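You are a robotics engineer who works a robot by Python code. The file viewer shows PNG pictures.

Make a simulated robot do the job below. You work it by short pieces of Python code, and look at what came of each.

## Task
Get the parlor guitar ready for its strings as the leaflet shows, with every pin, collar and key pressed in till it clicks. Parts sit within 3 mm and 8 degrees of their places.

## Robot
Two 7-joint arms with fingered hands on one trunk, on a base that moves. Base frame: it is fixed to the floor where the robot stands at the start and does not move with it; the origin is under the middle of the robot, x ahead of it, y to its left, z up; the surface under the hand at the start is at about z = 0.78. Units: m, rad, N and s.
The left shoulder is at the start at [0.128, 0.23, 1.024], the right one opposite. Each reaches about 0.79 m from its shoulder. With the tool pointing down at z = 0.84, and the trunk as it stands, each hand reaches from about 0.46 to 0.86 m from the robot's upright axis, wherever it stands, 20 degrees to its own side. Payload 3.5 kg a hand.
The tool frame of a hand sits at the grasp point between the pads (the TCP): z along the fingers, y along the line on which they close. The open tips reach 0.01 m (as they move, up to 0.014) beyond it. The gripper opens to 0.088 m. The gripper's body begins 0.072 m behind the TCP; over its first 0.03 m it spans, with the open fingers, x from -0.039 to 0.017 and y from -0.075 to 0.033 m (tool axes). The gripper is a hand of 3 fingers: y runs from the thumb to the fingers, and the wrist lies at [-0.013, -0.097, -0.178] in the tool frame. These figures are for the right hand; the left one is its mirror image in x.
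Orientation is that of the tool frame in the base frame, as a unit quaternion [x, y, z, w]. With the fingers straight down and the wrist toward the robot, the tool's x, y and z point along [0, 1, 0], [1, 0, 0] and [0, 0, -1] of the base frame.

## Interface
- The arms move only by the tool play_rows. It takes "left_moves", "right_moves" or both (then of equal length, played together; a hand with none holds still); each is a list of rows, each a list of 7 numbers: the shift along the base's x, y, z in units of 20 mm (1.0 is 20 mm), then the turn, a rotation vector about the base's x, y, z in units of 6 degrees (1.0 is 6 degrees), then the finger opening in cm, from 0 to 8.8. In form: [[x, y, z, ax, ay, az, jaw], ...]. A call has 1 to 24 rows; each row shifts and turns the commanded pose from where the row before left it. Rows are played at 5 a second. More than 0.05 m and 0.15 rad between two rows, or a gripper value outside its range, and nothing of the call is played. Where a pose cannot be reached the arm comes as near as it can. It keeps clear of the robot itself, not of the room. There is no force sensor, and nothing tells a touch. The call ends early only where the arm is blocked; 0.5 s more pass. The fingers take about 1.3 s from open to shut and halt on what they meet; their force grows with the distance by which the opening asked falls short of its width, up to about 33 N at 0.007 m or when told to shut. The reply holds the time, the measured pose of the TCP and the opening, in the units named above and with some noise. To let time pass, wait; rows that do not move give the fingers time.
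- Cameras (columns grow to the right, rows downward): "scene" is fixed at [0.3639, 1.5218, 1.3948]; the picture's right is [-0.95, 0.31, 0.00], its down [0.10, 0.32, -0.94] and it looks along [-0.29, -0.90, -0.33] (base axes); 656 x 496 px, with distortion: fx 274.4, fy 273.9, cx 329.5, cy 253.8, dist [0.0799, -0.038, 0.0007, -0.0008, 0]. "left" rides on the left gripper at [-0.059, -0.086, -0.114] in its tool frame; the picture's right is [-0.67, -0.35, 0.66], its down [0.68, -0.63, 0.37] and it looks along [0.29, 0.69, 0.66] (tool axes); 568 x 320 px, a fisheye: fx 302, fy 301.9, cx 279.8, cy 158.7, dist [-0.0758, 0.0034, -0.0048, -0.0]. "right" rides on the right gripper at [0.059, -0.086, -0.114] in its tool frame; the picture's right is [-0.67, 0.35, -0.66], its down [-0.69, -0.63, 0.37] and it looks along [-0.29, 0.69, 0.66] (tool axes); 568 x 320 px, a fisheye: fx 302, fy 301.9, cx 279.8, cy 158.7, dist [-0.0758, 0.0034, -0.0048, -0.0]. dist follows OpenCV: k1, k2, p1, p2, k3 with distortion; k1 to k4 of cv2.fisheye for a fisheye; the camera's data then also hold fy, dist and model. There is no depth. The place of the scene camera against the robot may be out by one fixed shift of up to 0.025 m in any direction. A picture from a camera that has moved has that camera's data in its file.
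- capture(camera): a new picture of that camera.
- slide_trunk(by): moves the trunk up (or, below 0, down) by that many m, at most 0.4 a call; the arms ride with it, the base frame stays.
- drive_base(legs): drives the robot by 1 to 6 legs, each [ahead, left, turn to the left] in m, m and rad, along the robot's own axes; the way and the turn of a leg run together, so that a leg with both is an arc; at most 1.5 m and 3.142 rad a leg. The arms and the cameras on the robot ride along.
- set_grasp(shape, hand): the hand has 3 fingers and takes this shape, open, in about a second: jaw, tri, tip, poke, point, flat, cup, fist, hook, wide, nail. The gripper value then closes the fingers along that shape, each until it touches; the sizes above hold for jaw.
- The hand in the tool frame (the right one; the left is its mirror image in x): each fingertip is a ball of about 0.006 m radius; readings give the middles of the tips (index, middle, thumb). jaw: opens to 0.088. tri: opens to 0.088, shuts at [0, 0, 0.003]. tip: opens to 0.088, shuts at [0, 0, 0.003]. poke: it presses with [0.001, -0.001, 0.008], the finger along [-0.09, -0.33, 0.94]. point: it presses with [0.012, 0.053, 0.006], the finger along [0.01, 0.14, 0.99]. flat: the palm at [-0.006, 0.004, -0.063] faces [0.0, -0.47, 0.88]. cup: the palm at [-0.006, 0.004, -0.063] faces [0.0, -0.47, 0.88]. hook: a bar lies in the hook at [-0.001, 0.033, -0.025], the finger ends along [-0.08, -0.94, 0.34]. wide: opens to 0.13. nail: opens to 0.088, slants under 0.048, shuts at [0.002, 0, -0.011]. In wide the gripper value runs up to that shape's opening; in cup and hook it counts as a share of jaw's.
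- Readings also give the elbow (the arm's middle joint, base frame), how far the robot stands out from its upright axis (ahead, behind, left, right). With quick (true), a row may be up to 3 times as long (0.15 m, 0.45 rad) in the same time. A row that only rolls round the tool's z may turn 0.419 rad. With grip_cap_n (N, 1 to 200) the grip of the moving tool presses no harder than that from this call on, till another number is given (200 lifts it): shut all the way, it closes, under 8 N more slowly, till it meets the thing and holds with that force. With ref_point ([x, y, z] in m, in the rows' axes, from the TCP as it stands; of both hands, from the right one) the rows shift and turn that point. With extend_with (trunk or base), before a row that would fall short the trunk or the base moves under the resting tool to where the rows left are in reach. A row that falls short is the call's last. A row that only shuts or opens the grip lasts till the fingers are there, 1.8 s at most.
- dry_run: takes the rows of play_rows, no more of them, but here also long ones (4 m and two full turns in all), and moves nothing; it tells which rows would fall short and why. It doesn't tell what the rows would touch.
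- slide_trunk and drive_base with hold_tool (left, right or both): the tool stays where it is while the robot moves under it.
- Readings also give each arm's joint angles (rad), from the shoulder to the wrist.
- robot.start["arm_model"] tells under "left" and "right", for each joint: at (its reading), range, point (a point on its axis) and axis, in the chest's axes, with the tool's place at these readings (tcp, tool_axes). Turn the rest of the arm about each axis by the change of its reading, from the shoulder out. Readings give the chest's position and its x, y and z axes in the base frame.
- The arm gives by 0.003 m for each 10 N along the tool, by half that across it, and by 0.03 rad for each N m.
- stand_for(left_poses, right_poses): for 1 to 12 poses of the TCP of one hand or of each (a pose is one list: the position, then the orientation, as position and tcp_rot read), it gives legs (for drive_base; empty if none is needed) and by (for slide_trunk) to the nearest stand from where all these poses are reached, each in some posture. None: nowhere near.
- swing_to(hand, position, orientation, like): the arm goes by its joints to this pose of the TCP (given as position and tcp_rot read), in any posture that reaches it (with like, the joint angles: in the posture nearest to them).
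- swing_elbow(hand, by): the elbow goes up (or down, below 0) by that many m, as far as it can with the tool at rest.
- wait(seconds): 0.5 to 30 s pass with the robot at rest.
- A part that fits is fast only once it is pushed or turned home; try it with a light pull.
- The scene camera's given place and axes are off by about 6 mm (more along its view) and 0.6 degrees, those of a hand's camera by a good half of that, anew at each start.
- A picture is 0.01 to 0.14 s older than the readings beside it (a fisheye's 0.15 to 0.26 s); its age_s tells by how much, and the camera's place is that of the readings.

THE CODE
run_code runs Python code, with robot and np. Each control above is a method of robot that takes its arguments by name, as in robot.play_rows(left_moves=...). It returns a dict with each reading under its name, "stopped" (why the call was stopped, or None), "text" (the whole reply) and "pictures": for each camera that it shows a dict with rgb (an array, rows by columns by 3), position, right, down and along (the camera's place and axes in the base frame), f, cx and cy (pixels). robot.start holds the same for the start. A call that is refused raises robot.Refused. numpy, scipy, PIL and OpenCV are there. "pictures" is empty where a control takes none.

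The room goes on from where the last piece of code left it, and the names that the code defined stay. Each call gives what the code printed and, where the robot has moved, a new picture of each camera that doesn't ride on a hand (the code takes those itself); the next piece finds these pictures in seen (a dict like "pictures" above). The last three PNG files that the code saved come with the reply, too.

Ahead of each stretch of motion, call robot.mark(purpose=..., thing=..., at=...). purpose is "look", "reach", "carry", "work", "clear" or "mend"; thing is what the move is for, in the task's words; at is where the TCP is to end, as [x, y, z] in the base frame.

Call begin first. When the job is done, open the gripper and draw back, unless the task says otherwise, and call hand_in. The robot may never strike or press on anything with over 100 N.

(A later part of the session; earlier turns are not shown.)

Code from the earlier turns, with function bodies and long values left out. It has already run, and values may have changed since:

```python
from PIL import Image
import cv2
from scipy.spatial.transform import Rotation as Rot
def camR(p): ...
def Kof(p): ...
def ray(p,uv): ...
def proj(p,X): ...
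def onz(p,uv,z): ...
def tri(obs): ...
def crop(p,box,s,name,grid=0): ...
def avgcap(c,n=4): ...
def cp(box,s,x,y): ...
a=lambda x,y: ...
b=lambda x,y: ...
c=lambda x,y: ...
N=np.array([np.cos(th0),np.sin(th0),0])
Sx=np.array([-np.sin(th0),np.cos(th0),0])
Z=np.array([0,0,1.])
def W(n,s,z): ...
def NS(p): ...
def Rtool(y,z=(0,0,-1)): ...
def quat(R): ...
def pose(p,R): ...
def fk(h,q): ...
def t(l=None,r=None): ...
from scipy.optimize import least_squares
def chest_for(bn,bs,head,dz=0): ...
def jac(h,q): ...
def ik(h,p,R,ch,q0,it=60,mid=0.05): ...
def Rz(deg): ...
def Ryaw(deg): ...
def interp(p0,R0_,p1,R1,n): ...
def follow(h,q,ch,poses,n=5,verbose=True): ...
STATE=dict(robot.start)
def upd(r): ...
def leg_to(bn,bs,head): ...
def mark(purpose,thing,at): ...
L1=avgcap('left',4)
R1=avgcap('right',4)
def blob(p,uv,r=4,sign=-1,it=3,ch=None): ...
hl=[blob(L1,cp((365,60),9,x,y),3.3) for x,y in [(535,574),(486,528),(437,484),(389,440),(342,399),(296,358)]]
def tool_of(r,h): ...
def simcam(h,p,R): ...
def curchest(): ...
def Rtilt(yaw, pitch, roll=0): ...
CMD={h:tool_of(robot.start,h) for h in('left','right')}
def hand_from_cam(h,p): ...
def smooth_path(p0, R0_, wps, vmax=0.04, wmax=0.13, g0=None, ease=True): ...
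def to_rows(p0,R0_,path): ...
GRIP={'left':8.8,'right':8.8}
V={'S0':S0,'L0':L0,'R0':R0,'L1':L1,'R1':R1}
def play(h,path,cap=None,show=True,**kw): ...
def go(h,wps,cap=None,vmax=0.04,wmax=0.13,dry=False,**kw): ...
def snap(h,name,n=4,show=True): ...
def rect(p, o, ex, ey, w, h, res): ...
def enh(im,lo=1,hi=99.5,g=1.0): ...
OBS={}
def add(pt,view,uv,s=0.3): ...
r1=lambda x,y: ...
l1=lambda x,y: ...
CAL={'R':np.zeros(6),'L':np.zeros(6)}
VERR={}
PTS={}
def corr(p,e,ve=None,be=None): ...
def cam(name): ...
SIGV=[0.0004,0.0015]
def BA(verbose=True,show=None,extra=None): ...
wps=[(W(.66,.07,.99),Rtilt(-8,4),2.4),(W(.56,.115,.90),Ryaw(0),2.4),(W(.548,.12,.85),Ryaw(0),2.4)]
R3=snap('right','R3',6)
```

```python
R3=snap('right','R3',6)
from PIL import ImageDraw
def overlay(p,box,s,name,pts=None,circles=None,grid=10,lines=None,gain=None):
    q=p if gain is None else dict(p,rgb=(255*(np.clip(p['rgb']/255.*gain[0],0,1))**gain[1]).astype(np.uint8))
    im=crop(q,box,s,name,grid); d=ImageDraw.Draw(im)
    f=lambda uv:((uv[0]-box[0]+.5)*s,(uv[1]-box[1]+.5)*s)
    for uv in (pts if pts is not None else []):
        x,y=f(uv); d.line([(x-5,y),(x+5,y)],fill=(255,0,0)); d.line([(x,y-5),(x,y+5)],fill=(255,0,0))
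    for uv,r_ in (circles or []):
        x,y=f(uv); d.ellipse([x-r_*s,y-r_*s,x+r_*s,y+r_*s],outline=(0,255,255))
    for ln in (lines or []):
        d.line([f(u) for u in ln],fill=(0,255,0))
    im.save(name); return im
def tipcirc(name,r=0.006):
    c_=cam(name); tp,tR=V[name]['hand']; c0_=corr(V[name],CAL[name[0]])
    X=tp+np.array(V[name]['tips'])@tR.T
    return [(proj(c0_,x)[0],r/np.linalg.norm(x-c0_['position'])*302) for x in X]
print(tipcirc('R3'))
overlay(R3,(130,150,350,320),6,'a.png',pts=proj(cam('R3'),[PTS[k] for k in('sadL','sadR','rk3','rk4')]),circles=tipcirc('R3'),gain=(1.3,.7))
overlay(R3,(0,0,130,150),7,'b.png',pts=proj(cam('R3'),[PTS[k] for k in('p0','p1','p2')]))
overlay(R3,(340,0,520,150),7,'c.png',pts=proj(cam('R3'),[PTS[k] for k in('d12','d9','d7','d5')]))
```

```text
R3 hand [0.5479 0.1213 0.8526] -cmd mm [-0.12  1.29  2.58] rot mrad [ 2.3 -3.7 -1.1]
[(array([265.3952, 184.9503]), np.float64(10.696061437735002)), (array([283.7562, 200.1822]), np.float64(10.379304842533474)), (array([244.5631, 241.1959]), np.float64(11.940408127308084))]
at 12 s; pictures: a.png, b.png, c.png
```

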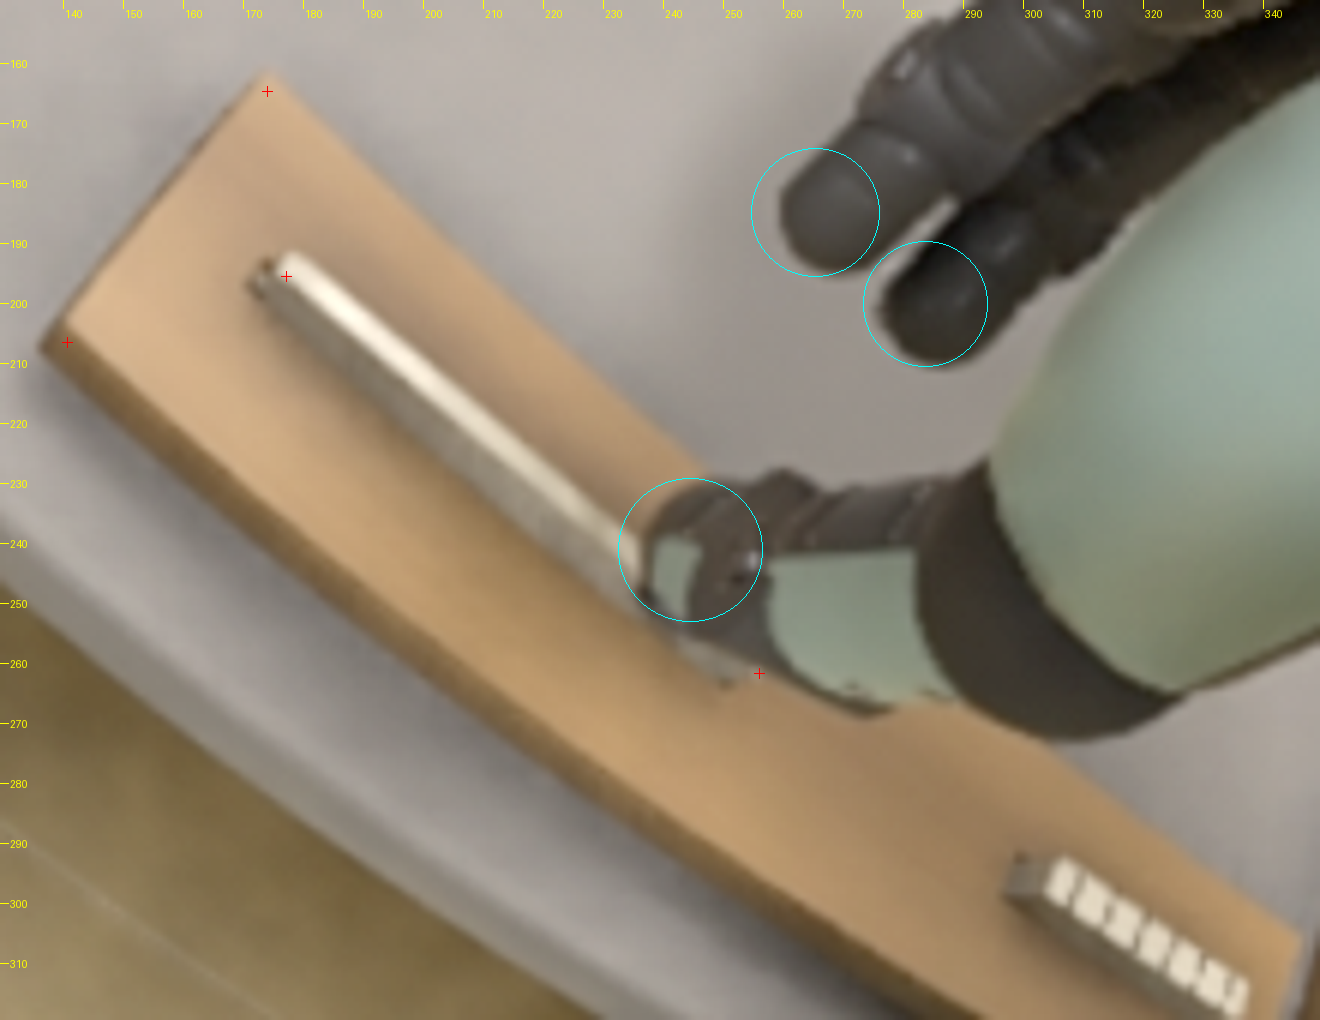

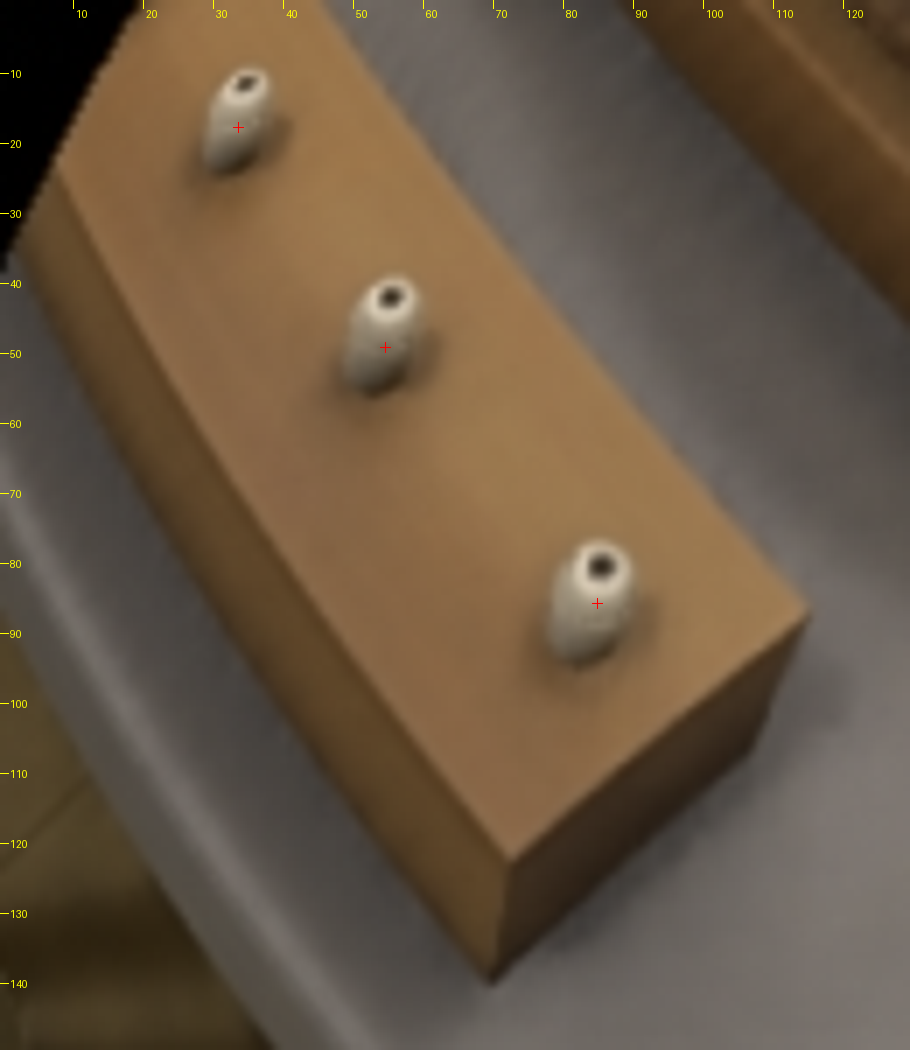

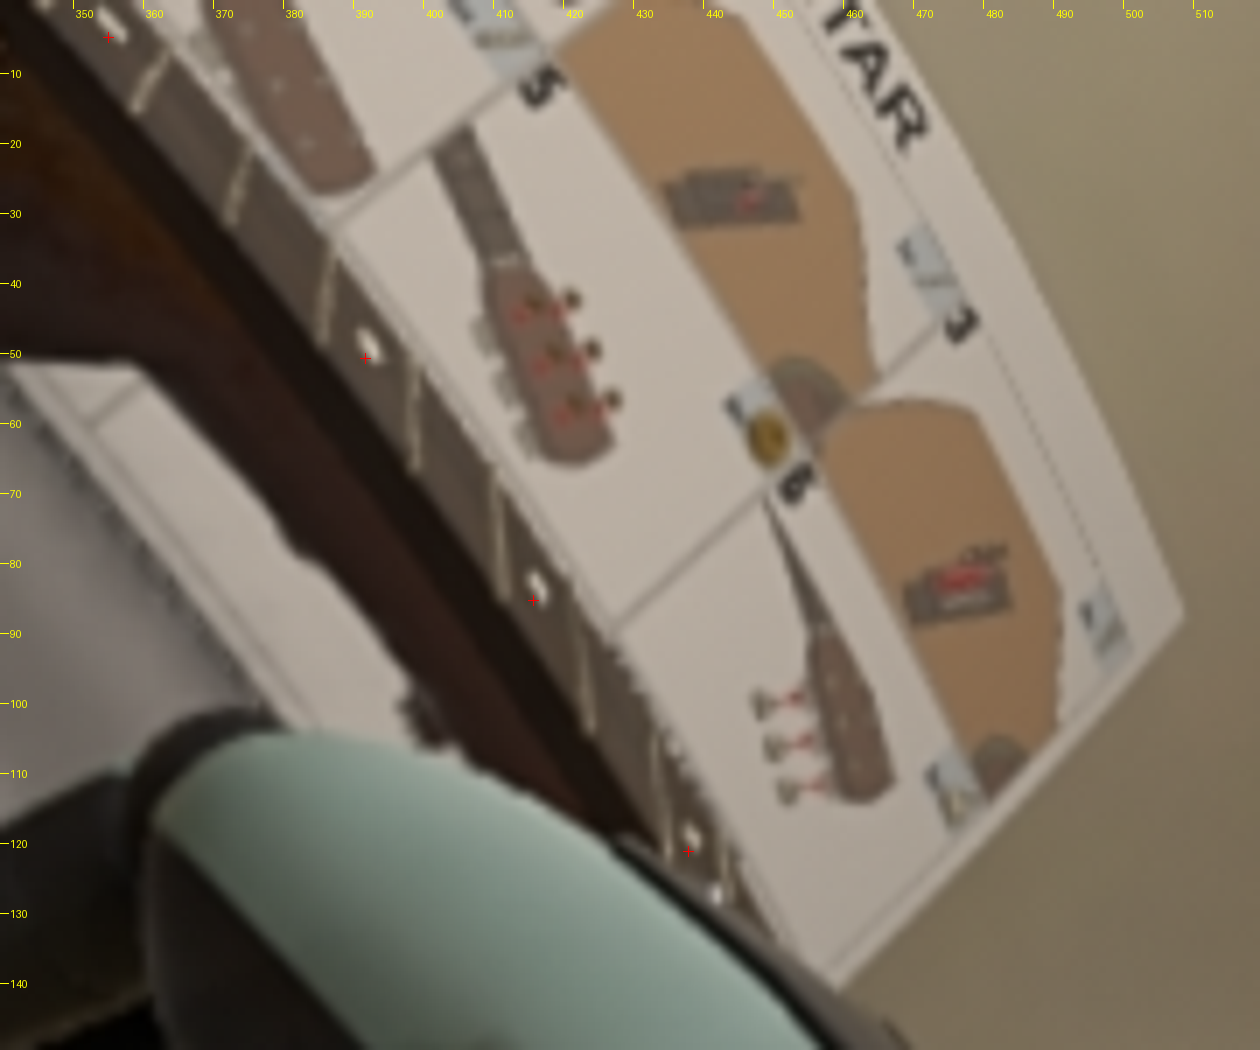

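```python
r3=lambda x,y:cp((130,150),6,x,y)
add('rk3','R3',r3(268,69),.5);add('rk4','R3',r3(62,318),.5);add('sadL','R3',r3(286,262),.5)
for k,uv in zip(('d12','d9','d7','d5'),[(355.5,3.5),(392.3,48.8),(416.3,83.3),(438.5,119)]): add(k,'R3',blob(R3,uv,3.2,1),.3)
for i,uv in enumerate([(85.4,80.4),(55.3,42),(34.7,11.4)]): add(f't{i}','R3',blob(R3,uv,2.6),.2)
for i,(x,y) in enumerate([(507,562),(414,475),(327,385),(246,296),(173,206),(107,119)]): add(f't{i}','R1',r1(x,y),.3)
for i,(x,y) in zip((3,4,5),[(500,332),(395,497),(267,671)]): add(f't{i}','L1',l1(x,y),.25)
TIPOBS=[('R',np.array([0.0054,0.0173,0.0030]),(269.5,185.0)),('R',np.array([-0.0091,0.0181,0.0028]),(286.3,200.7))]
def tipproj(hn,X,e):
    h='right' if hn=='R' else 'left'; return proj(corr(simcam(h,np.zeros(3),np.eye(3)),e),X)
def extra(P_,eR,eL):
    return np.concatenate([(tipproj(hn,X,eR if hn=='R' else eL)[0]-uv)/1.2 for hn,X,uv in TIPOBS])
BA(show=['sad','rk','t','h0','d12'],extra=extra)
print([tipproj(hn,X,CAL[hn]) for hn,X,uv in TIPOBS])
overlay(R1,(265,120,330,185),9,'a.png',circles=[(tipproj('R',X,CAL['R'])[0],9) for X in ([0.005,0.049,0.002],[-0.009,0.05,0.003])],gain=(2,.7))
overlay(L1,(225,115,290,180),9,'b.png',circles=[(tipproj('L',X,CAL['L'])[0],9) for X in ([-0.005,0.049,0.002],[0.009,0.05,0.003])],gain=(2,.7))
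```

```text
cost 20.9 R [ 1.06 -0.11 -2.14  0.4   2.46  1.07] +- [0.58 0.61 2.02 1.85 1.85 1.63]
  L [ 0.75  1.42  8.34 -6.48 -0.16 -2.58] +- [1.6  1.62 1.88 2.93 2.72 2.32]
   L0 20 rms 0.25 worst rk4 0.78 [ 0.1  0.1 -0.1  0.1  0.   1.2]
   L1 12 rms 0.06 worst p3 0.15 [-0.1  0.   0.  -0.   0.3 -0.4]
   R0 19 rms 0.34 worst rk3 0.82 [-0.   0.3 -0.1  0.6  0.6  0.2]
   R1 25 rms 0.16 worst rk3 0.48 [ 0.1 -0.1  0.6 -0.8 -1.5 -0.3]
   R3 10 rms 0.17 worst rk4 0.34 [-0.1 -0.2 -0.3 -0.   0.7 -0. ]
   h0 [0.7297 0.4926 0.9035] [1.5 1.3 2. ]
   d12 [0.7562 0.1621 0.9067] [1.2 1.1 1.6]
   sadL [0.5488 0.1573 0.8017] [1.3 1.2 2. ]
   sadR [0.5492 0.0863 0.801 ] [1.4 1.2 2.1]
   rk3 [0.569  0.1713 0.7946] [1.4 1.2 2. ]
   rk4 [0.5304 0.1712 0.7916] [1.3 1.2 2.1]
   t0 [0.5476 0.248  0.8183] [1.3 1.2 1.7]
   t1 [0.5476 0.288  0.8184] [1.3 1.2 1.7]
   t2 [0.5476 0.328  0.8184] [1.3 1.3 1.7]
   t3 [0.5488 0.3683 0.8138] [1.3 1.3 2.2]
   t4 [0.5485 0.4082 0.8153] [1.3 1.3 2.2]
   t5 [0.5484 0.4485 0.8149] [1.3 1.3 2.2]
[array([[268.6238, 185.0821]]), array([[286.692 , 200.6478]])]
at 12 s; pictures: a.png, b.png
```

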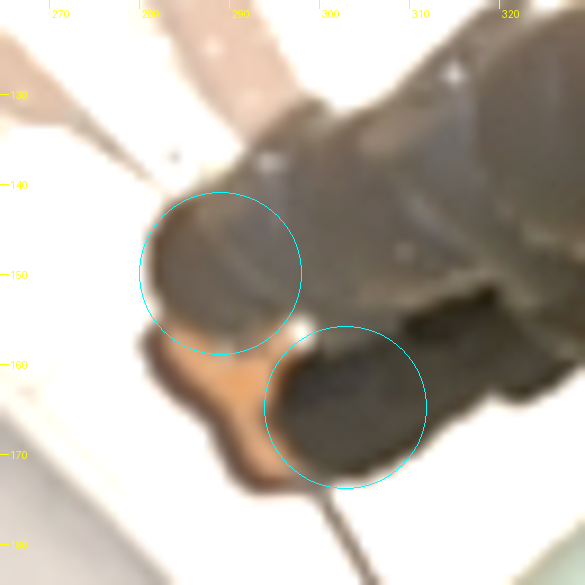

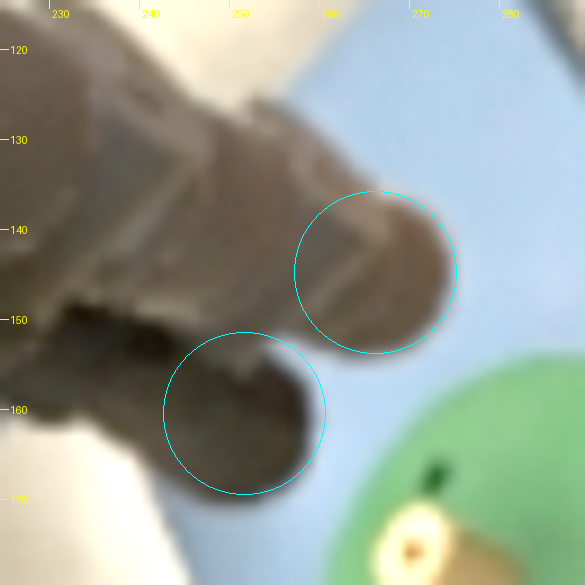

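```python
L1b=snap('left','L1b',6)
for i in range(6): add(f'h{i}','L1b',blob(L1b,hl[i],3.3),.2); del OBS[f'h{i}']['L1']
print([np.round(np.array(OBS[f'h{i}']['L1b'][:2])-hl[i],2) for i in range(6)])
for i in (3,4,5):
    add(f't{i}','L1b',blob(L1b,OBS[f't{i}']['L1'][:2],1.6),.3); print(OBS[f't{i}']); del OBS[f't{i}']['L1']; del OBS[f'p{i}']['L1']
V['R1']['loose']=3
for k in list(OBS):
    if k[0]=='p': del OBS[k]
BA(show=['sad','rk','t','h0','d12'],extra=extra)
def rectv(name,o,ex,ey,w,h,res,fn=None,grid=0.005,lab=None,gain=None):
    im=rect(cam(name) if isinstance(name,str) else name,o,ex,ey,w,h,res)
    if gain: im=(255*(np.clip(im/255.*gain[0],0,1))**gain[1]).astype(np.uint8)
    im=Image.fromarray(im); d=ImageDraw.Draw(im)
    a0=o@ex; b0=o@ey; sa=np.sign((N+Sx+Z)@ex); sb=np.sign((N+Sx+Z)@ey)
    for k in range(int(np.ceil(a0/grid)),int((a0+w)/grid)+1):
        x=(k*grid-a0)/res; d.line([(x,0),(x,7)],fill=(255,255,0)); d.text((x+2,6),'%g'%round(sa*k*grid*1000,1),fill=(255,255,0))
    for k in range(int(np.ceil(b0/grid)),int((b0+h)/grid)+1):
        y=(k*grid-b0)/res; d.line([(0,y),(7,y)],fill=(255,255,0)); d.text((9,y-5),'%g'%round(sb*k*grid*1000,1),fill=(255,255,0))
    if fn: im.save(fn)
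    return im
def stack(ims,fn,horiz=False):
    if horiz:
        o=Image.new('RGB',(sum(i.width+4 for i in ims),max(i.height for i in ims))); x=0
        for i in ims: o.paste(i,(x,0)); x+=i.width+4
    else:
        o=Image.new('RGB',(max(i.width for i in ims),sum(i.height+4 for i in ims))); y=0
        for i in ims: o.paste(i,(0,y)); y+=i.height+4
    if fn: o.save(fn)
    return o
stack([rectv('R3',W(.5473,.18,.815),-Sx,-Z,.11,.035,.0001),rectv('R3',W(.565,.18,.802),-Sx,-N,.11,.035,.0001),rectv('R1',W(.565,.18,.802),-Sx,-N,.11,.035,.0001)],'a.png')
```

```text
L1b hand [0.6124 0.6017 1.1252] -cmd mm [-0.15 -0.83  0.64] rot mrad [ 0.4 -1.3  0.3]
[array([ 0.47, -0.1 ]), array([ 0.29, -0.15]), array([ 0.37, -0.16]), array([ 0.08, -0.1 ]), array([ 0.28, -0.16]), array([ 0.25, -0.12])]
{'R1': (53.7, 193.7, 0.3), 'L1': (562.0, 171.0, 0.25), 'L1b': (562.0, 171.0, 0.3)}
{'R1': (39.1, 175.7, 0.3), 'L1': (548.875, 191.625, 0.25), 'L1b': (549.0, 191.5, 0.3)}
{'R1': (25.9, 158.3, 0.3), 'L1': (532.875, 213.375, 0.25), 'L1b': (533.0, 213.1729957805907, 0.3)}
cost 14.8 R [ 1.27 -0.24 -2.85 -0.41  1.14  2.36] +- [0.62 0.65 2.12 2.39 2.2  1.92]
  L [-0.15  1.26  8.04 -5.69 -0.14 -0.03] +- [1.69 1.75 2.15 3.23 3.08 2.6 ]
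   L0 15 rms 0.19 worst rk4 0.57 [ 0.1  0.  -0.2  0.2  0.2  0.9]
   L1b 9 rms 0.06 worst t3 0.14 [-0.1  0.   0.1  0.1  0.2 -0.4]
   R0 15 rms 0.26 worst rk3 0.85 [-0.1  0.1  0.   0.4  0.2 -0. ]
   R1 19 rms 0.16 worst rk3 0.44 [-0.1  0.   1.5 -1.8 -3.  -1. ]
   R3 10 rms 0.15 worst rk4 0.27 [-0.  -0.2 -0.1 -0.1  0.1 -0.2]
   h0 [0.7286 0.4921 0.9065] [1.7 1.4 2.4]
   d12 [0.7561 0.162  0.9074] [1.4 1.2 1.7]
   sadL [0.5484 0.1577 0.8024] [1.4 1.2 2.1]
   sadR [0.5488 0.0867 0.8016] [1.5 1.3 2.3]
   rk3 [0.5687 0.1717 0.7952] [1.5 1.2 2.2]
   rk4 [0.53   0.1717 0.7923] [1.4 1.2 2.3]
   t0 [0.5474 0.2485 0.8189] [1.4 1.2 1.9]
   t1 [0.5475 0.2886 0.819 ] [1.4 1.3 1.9]
   t2 [0.5475 0.3287 0.8192] [1.4 1.4 1.9]
   t3 [0.5487 0.3689 0.8154] [1.4 1.3 3. ]
   t4 [0.5485 0.4086 0.8174] [1.4 1.4 2.9]
   t5 [0.5484 0.4487 0.8171] [1.4 1.5 2.9]
at 12 s; pictures: a.png
```

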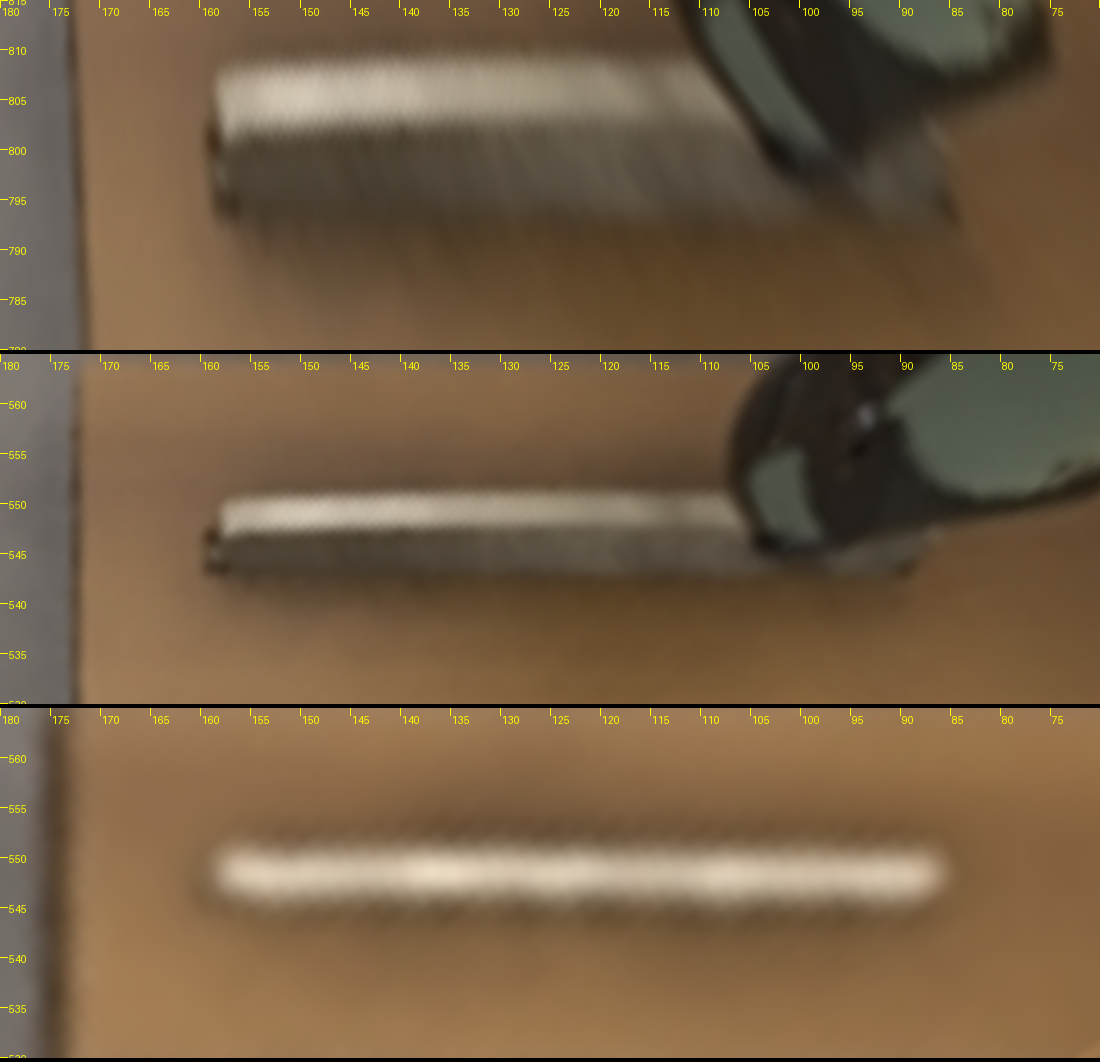

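```python
def sync(h,name):
    tp,tR=V[name]['hand']; CMD[h]=(tp.copy(),tR.copy())
def settle(h,name,n=4):
    upd(robot.wait(seconds=0.5)); return snap(h,name,n)
sync('right','R3')
r=go('right',[(W(.5483,.122,.8055),Ryaw(0),1.4)],vmax=0.025)
R4=settle('right','R4',6); print(STATE['right_fingertips'],STATE['right_opening'])
overlay(R4,(160,120,380,300),6,'a.png',pts=proj(cam('R4'),[PTS[k] for k in('sadL','sadR','rk3','rk4')]),circles=tipcirc('R4'),gain=(1.3,.7))
overlay(R4,(0,0,568,320),2.3,'b.png',pts=proj(cam('R4'),list(PTS.values())),grid=20)
```

```text
t 13.7 rows 4 pos [0.547  0.1218 0.806 ] open 0.0143 q [1.204, 2.304, -1.354, 2.414, 1.22, -0.487, 1.051] elb [0.22 0.04 1.15]
R4 hand [0.5486 0.121  0.8075] -cmd mm [ 0.31 -1.03  2.03] rot mrad [ 1.3 -4.8 -1.9]
[[0.0047, 0.0114, 0.0025], [-0.0084, 0.0134, 0.0034], [0.0003, -0.0133, 0.0027]] 0.0109
at 14 s; pictures: scene, a.png, b.png
```

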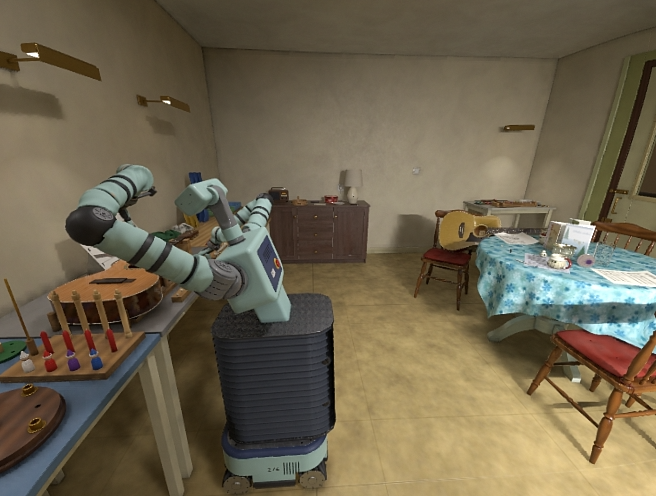

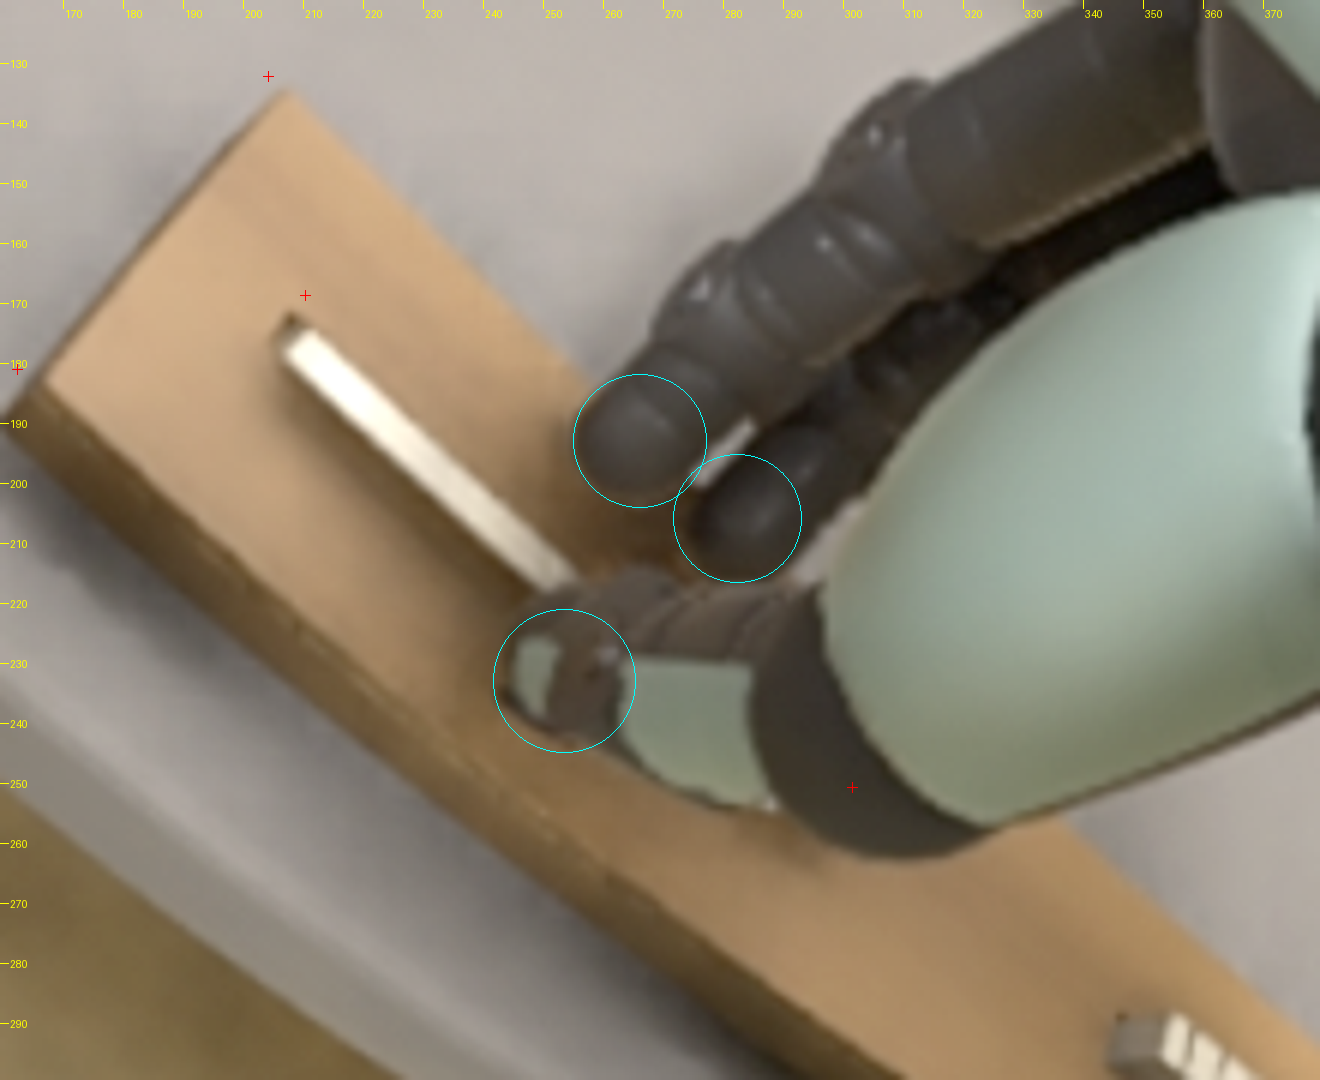

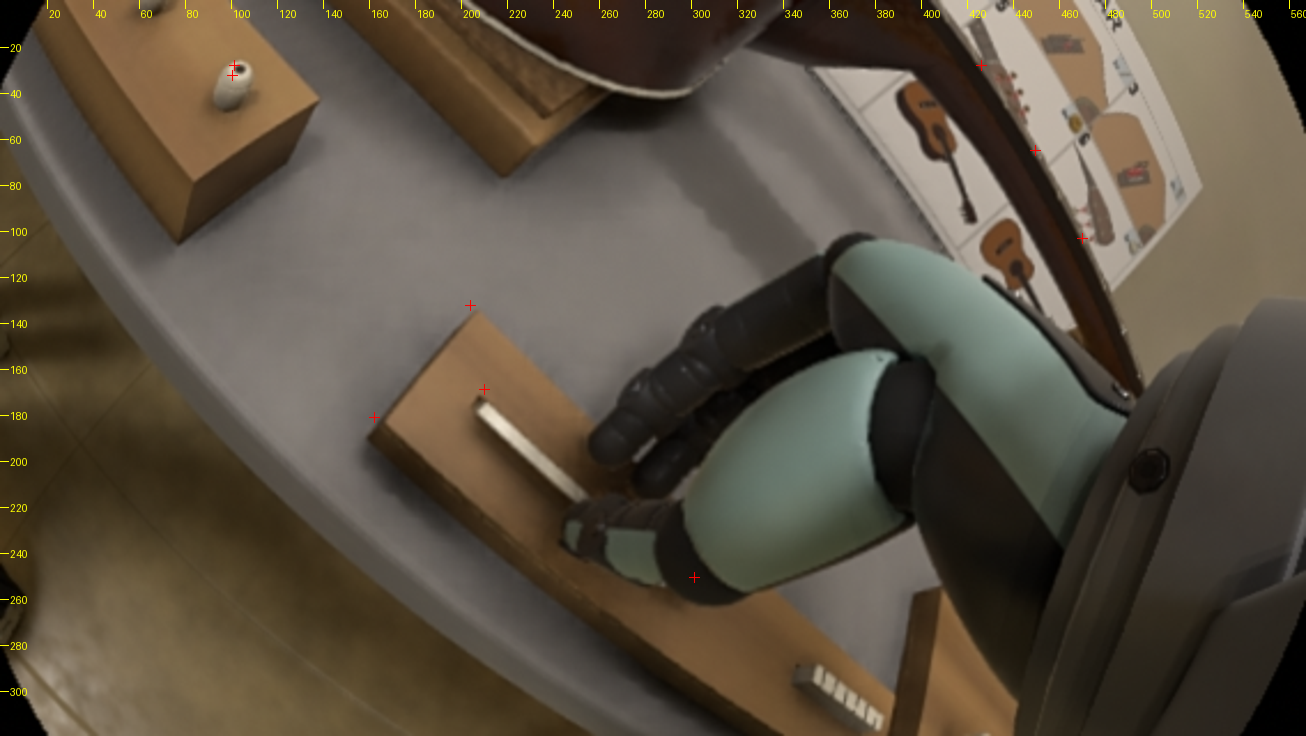

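```python
R4=snap('right','R4',12)
i1=crop(V['R3'],(160,180,220,230),11,'t.png',10); i2=crop(R4,(195,160,255,220),11,'t.png',10)
stack([i1,i2],'a.png',True)
crop(R4,(330,270,400,320),12,'b.png',10)
crop(R4,(80,10,150,115),9,'c.png',10)
```

```text
R4 hand [0.5486 0.121  0.8075] -cmd mm [ 0.31 -1.03  2.03] rot mrad [ 1.3 -4.8 -1.9]
at 14 s; pictures: a.png, b.png, c.png
```

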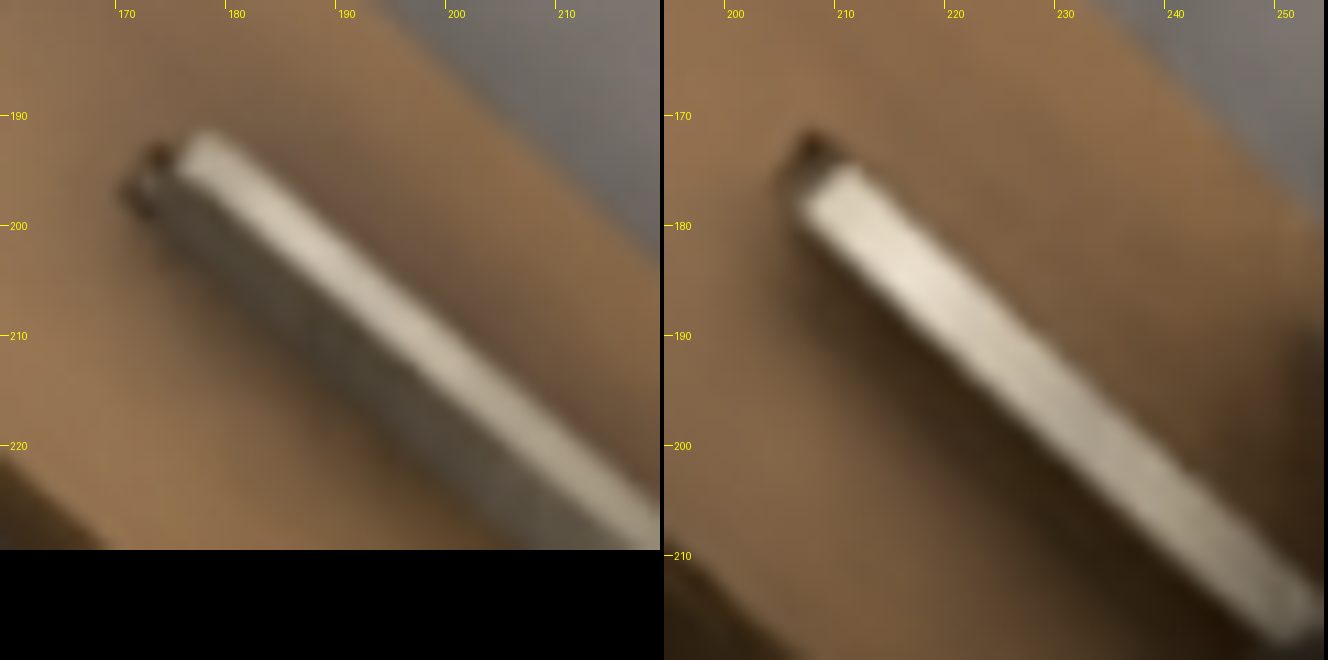

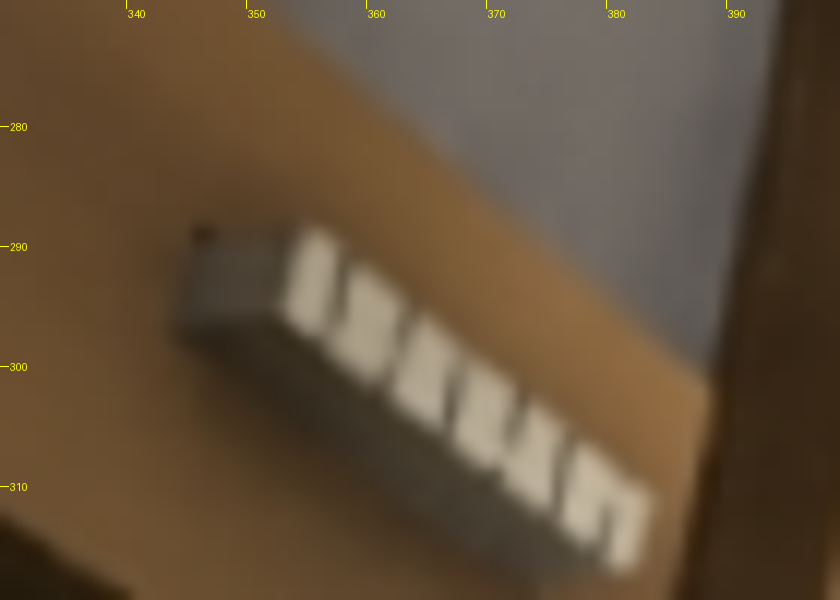

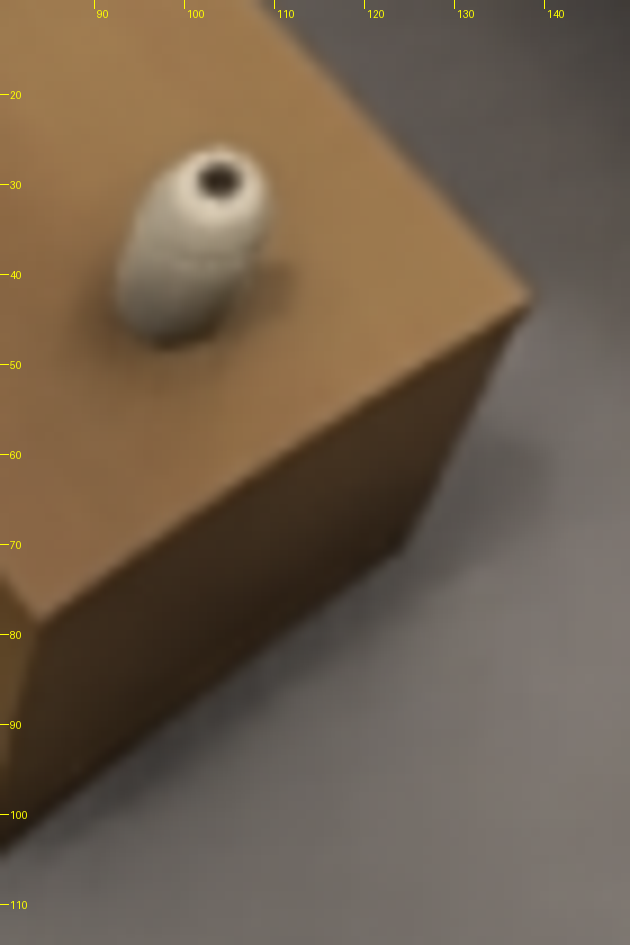

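```python
r4=lambda x,y:cp((160,120),6,x,y)
SIGV[:]=[0.0008,0.002]
add('rk3','R4',r4(287,88),.5);add('rk4','R4',r4(42,380),.5);add('t0','R4',blob(R4,(103.8,29.5),3.5),.2)
add('pr1','R4',cp((80,10),9,533,296),.4);add('pr1','R3',cp((0,0),7,809,611),.4);add('pr1','R1',r1(563,547),.5)
add('pr2','R4',cp((80,10),9,38,622),.4);add('pr2','R3',cp((0,0),7,512,858),.4);add('pr2','R1',r1(497,639),.5)
add('pr2b','R4',cp((80,10),9,-8,858),.6);add('pr2b','R3',cp((0,0),7,492,982),.4)
add('pr1b','R4',cp((80,10),9,402,548),.5);add('pr1b','R3',cp((0,0),7,752,751),.5)
add('slotF','R3',cp((160,180),11,159,155),.4);add('slotF','R4',cp((195,160),11,812-664,143),.4)
add('nutLf','R4',cp((330,270),12,310,228),.4);add('nutLf','R3',r3(1063,857),.5)
add('nutLn','R4',cp((330,270),12,281,313),.4);add('nutLn','R3',r3(1043,892),.5)
add('nslotF','R4',cp((330,270),12,203,235),.4);add('nslotF','R3',r3(1020,858),.5)
# leaflet marks: collar icon
for v_,uv in (('R0',(287,51.5)),('R2b',(236,129)),('R3',(449,62)),('R4',(467.5,53.5))):
    add('icon',v_,blob(V[v_],uv,9 if v_=='R2b' else 4.2,1,ch=(0.5,0.5,-1.3)),.4); print(v_,OBS['icon'][v_])
BA(show=['sad','rk','t0','pr','slot','nut','nslot','icon'],extra=extra)
c4=cam('R4')
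for z in (0.799,0.800,0.801,0.802):
    print(z,NS(onz(c4,[cp((195,160),11,850-664,166),cp((195,160),11,800-664,207),cp((195,160),11,1322-664,603),cp((195,160),11,1280-664,648)],z)).tolist())
tp,tR=R4['hand']; ve=VERR['R4']; print('hand corrected',NS(tp+ve[:3]),NS(tp+ve[:3]+np.array(STATE['right_fingertips'])@tR.T))
```

```text
R0 (287.49223594842016, 52.18641106408111, 0.4)
R2b (236.2667885961029, 129.36035196446184, 0.4)
R3 (449.49297449200174, 62.18726761781237, 0.4)
R4 (467.41209638810574, 53.27421671365498, 0.4)
cost 18.6 R [ 1.14 -0.2  -2.15 -0.23  1.75  1.07] +- [0.64 0.67 1.81 2.69 2.45 2.03]
  L [ 0.69  0.87  7.96 -5.16  0.07 -0.98] +- [1.69 1.79 2.05 3.37 3.16 2.68]
   L0 15 rms 0.19 worst rk4 0.58 [ 0.4  0.1 -0.5  0.2  0.3  1.4]
   L1b 9 rms 0.05 worst t3 0.1 [-0.1  0.1  0.1  0.2  0.3 -0.5]
   R0 16 rms 0.24 worst rk3 0.78 [ 0.   0.1  0.1  0.2 -0.  -0.4]
   R1 21 rms 0.25 worst pr2 0.89 [-0.3 -0.8  1.7 -0.7 -2.7 -0.9]
   R2b 1 rms 0.13 worst icon 0.13 [-0.1 -0.3  0.3 -0.4 -0.3 -0.3]
   R3 19 rms 0.17 worst pr2b 0.32 [-0.3 -0.9  0.1 -0.4 -0.2 -0.2]
   R4 12 rms 0.19 worst pr2b 0.58 [ 0.1  1.1 -0.3  0.5  0.7  0.6]
   sadL [0.5488 0.1566 0.8023] [1.4 1.2 2.1]
   sadR [0.5492 0.0857 0.8018] [1.4 1.3 2.2]
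   rk3 [0.5691 0.1706 0.795 ] [1.4 1.2 1.9]
   rk4 [0.5303 0.1705 0.7927] [1.3 1.2 2.1]
   t0 [0.5477 0.2475 0.8185] [1.3 1.2 1.7]
   pr1 [0.5672 0.2345 0.809 ] [1.5 1.2 1.9]
   pr2 [0.5279 0.2348 0.8079] [1.4 1.3 2. ]
   pr2b [0.5267 0.2333 0.7878] [2.  1.4 3.7]
   pr1b [0.5677 0.2349 0.7826] [2.6 1.3 3.4]
   slotF [0.551  0.1571 0.7943] [1.8 1.4 2.9]
   nutLf [0.5519 0.0323 0.8025] [1.5 3.2 2.9]
   nutLn [0.545  0.0346 0.8039] [1.4 3.1 2.9]
   nslotF [0.5519 0.0332 0.7953] [1.5 3.3 3.1]
   icon [ 1.0242 -0.0505  0.9387] [1.7 1.8 1.9]
0.799 [[0.5483218118163969, 0.15587204496468485, 0.799], [0.5447123934754247, 0.15664475733155758, 0.799], [0.5481158624225262, 0.12438709080053695, 0.799], [0.5444697874204191, 0.1252203592377365, 0.799]]
0.8 [[0.547618982900039, 0.15607412184596037, 0.8], [0.5440386251930632, 0.1568406128471844, 0.8], [0.5474146916736047, 0.1248426635758675, 0.8], [0.5437979724405304, 0.12566922309024714, 0.8]]
0.801 [[0.5469161539836811, 0.15627619872723592, 0.801], [0.5433648569107019, 0.1570364683628112, 0.801], [0.5467135209246831, 0.12529823635119805, 0.801], [0.5431261574606415, 0.12611808694275778, 0.801]]
0.802 [[0.5462133250673232, 0.15647827560851144, 0.802], [0.5426910886283406, 0.15723232387843802, 0.802], [0.5460123501757616, 0.1257538091265286, 0.802], [0.5424543424807527, 0.1265669507952684, 0.802]]
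hand corrected [0.5484 0.1221 0.8072] [[0.5598 0.1268 0.8048]
 [0.5618 0.1137 0.8039]
 [0.5351 0.1224 0.8044]]
at 14 s; pictures: none, as the robot has not moved
```

```python
def step(h,d,g=None,n=1,cap=None,rot=None,show=True):
    # d in (n,s,z) metres, relative; n rows
    p0,R0_=CMD[h]; p1=p0+W(*d); R1_=R0_ if rot is None else rot@R0_; g=GRIP[h] if g is None else g
    path=[(p,R,g) for p,R in interp(p0,R0_,p1,R1_,n)]
    return play(h,path,cap,show)
def locate(name,obs,prior=None):
    # pose correction of a view from known points
    X=np.array([PTS[k] for k in obs]); uv=np.array([obs[k] for k in obs])
    f=lambda ve:np.r_[((proj(corr(V[name],CAL[name[0]],ve),X)-uv)/0.2).ravel(),ve/np.array([.0008]*3+[.002]*3)]
    s=least_squares(f,np.zeros(6),x_scale=1e-3); VERR[name]=s.x; return s.x
def track(n0,n1,uv,r=7,search=14,guess=None):
    g0=V[n0]['rgb'].astype(np.float32).mean(2); g1=V[n1]['rgb'].astype(np.float32).mean(2)
    t=cv2.getRectSubPix(g0,(2*r+1,2*r+1),tuple(map(float,uv))); gu=uv if guess is None else guess
    gu=(float(round(gu[0])),float(round(gu[1])))
    w=cv2.getRectSubPix(g1,(2*(r+search)+1,2*(r+search)+1),gu)
    m=cv2.matchTemplate(w,t,cv2.TM_CCOEFF_NORMED); _,mx,_,(x,y)=cv2.minMaxLoc(m)
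    u=np.array([gu[0]+x-search,gu[1]+y-search])
    gx,gy=np.gradient(t)[::-1]; t0=(t-t.mean())/t.std(); A=np.c_[gx.ravel(),gy.ravel()]/t.std()
    for _ in range(10):
        q=cv2.getRectSubPix(g1,(2*r+1,2*r+1),tuple(map(float,u))); q=(q-q.mean())/q.std()
        u=u+np.linalg.lstsq(A,(t0-q).ravel(),rcond=None)[0]
    return u,mx
def chain(n0,n1,keys=None,r=6):
    obs={}
    for k,o in OBS.items():
        if n0 in o and k in PTS and (keys is None or k in keys):
            g=np.array(o[n0][:2])+proj(cam(n1),PTS[k])[0]-proj(cam(n0),PTS[k])[0]
            if not(r<g[0]<567-r and r<g[1]<319-r): continue
            u,mx=track(n0,n1,o[n0][:2],r,6,g)
            if mx>0.9: obs[k]=u-np.array(o[n0][:2])+proj(cam(n0),PTS[k])[0]
    ve=locate(n1,obs)
    d=NS(V[n1]['hand'][0]+ve[:3]-V[n0]['hand'][0]-VERR.get(n0,np.zeros(6))[:3])
    print(n1,'moved mm',np.round(d*1000,2),'ve',np.round(ve*1000,1),len(obs),'res',np.round(np.abs(proj(cam(n1),[PTS[k] for k in obs])-np.array(list(obs.values()))).max(),2))
    return obs
mark('mend','saddle',W(.5483,.122,.803))
step('right',(0,0,-0.004),n=2)
R5=settle('right','R5',6); print(STATE['right_fingertips'],STATE['right_opening'])
chain('R4','R5')
overlay(R5,(180,140,330,270),8,'a.png',circles=tipcirc('R5'),gain=(1.3,.7))
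```

```text
t 15.0 rows 2 pos [0.5468 0.1212 0.8034] open 0.0126 q [1.206, 2.293, -1.368, 2.412, 1.189, -0.487, 1.073] elb [0.22 0.04 1.15]
R5 hand [0.548  0.1219 0.8034] -cmd mm [-0.32 -0.07  1.89] rot mrad [ 0.6 -0.2 -1.2]
[[0.0056, 0.0126, 0.0029], [-0.0084, 0.0134, 0.0034], [-0.0001, -0.0142, 0.0019]] 0.0143
R5 moved mm [-0.03  0.13 -3.26] ve [ 0.5  0.2  0.6  1.6 -5.8  0.7] 12 res 2.34
at 16 s; pictures: scene, a.png
```

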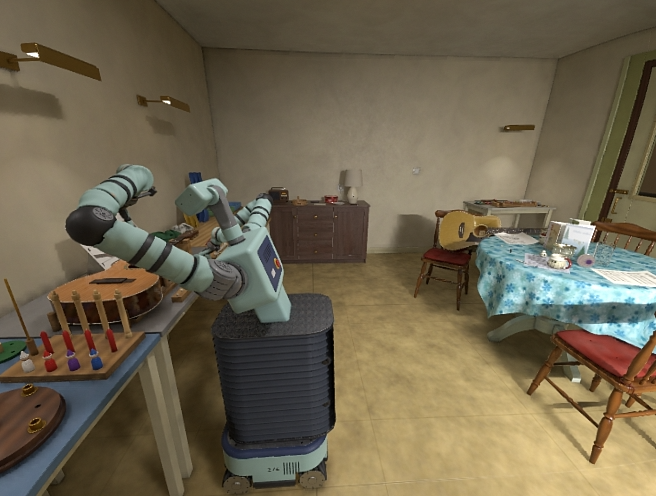

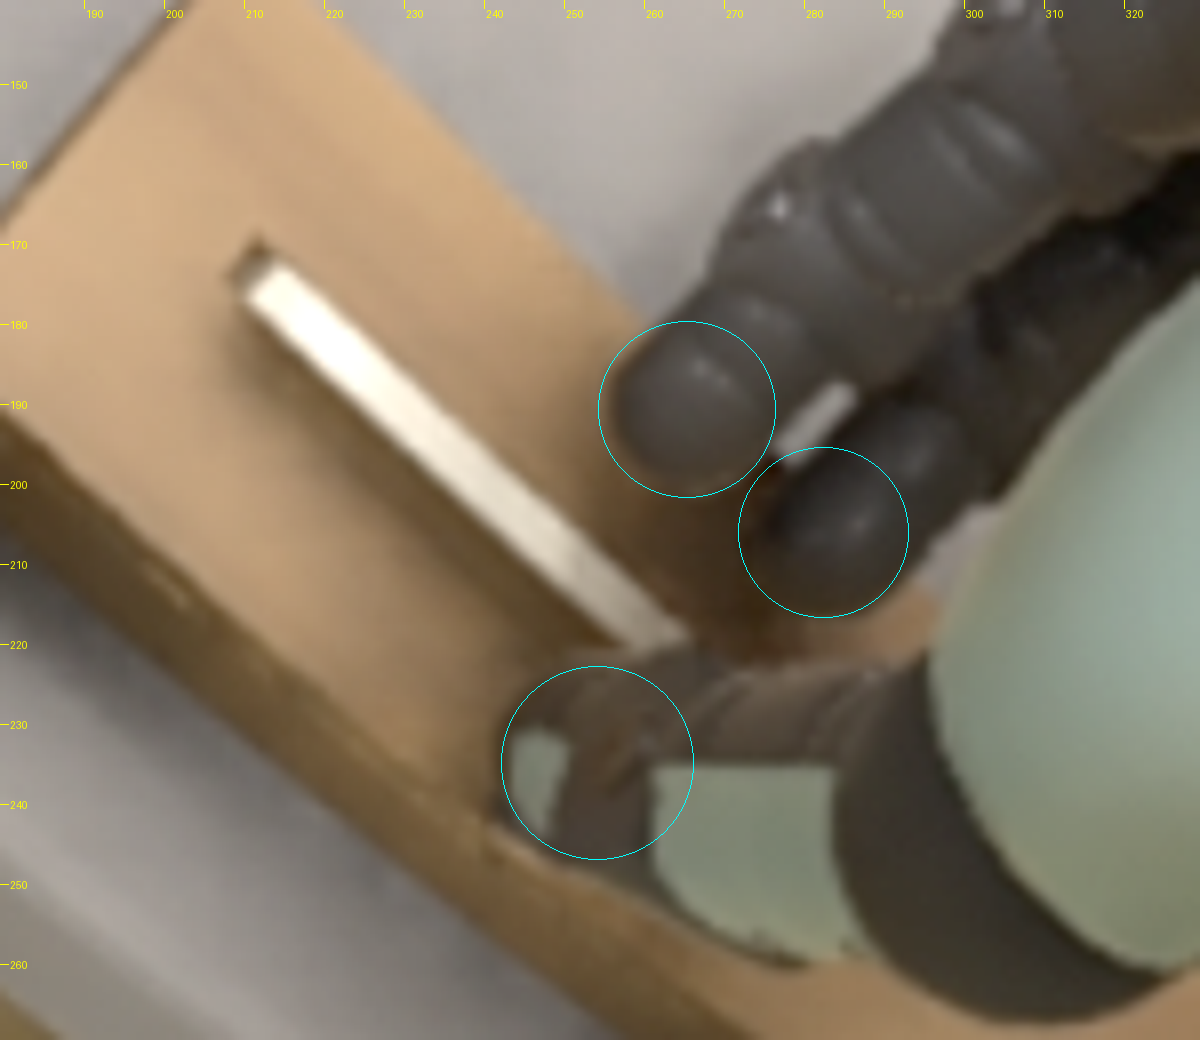

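```python
mark('reach','saddle',W(.5483,.122,.804))
step('right',(0,0,0.001),n=1)
step('right',(0,0,0),g=0,n=1,cap=5)
R6=settle('right','R6',6); print(STATE['right_fingertips'],STATE['right_opening'])
overlay(R6,(180,140,330,270),8,'a.png',circles=tipcirc('R6'),gain=(1.3,.7))
```

```text
t 16.6 rows 1 pos [0.547  0.1209 0.8031] open 0.016 q [1.204, 2.295, -1.367, 2.412, 1.192, -0.485, 1.066] elb [0.22 0.04 1.15]
t 17.3 rows 1 pos [0.5463 0.1214 0.8037] open 0.0022 q [1.204, 2.297, -1.365, 2.414, 1.197, -0.489, 1.066] elb [0.22 0.04 1.15]
R6 hand [0.5479 0.1219 0.8038] -cmd mm [-0.38 -0.06  1.3 ] rot mrad [ 0.4 -0.3 -0.6]
[[0.005, 0.006, 0.0025], [-0.0088, 0.005, 0.0043], [-0.0001, -0.0083, 0.003]] 0.0001
at 18 s; pictures: scene, a.png
```

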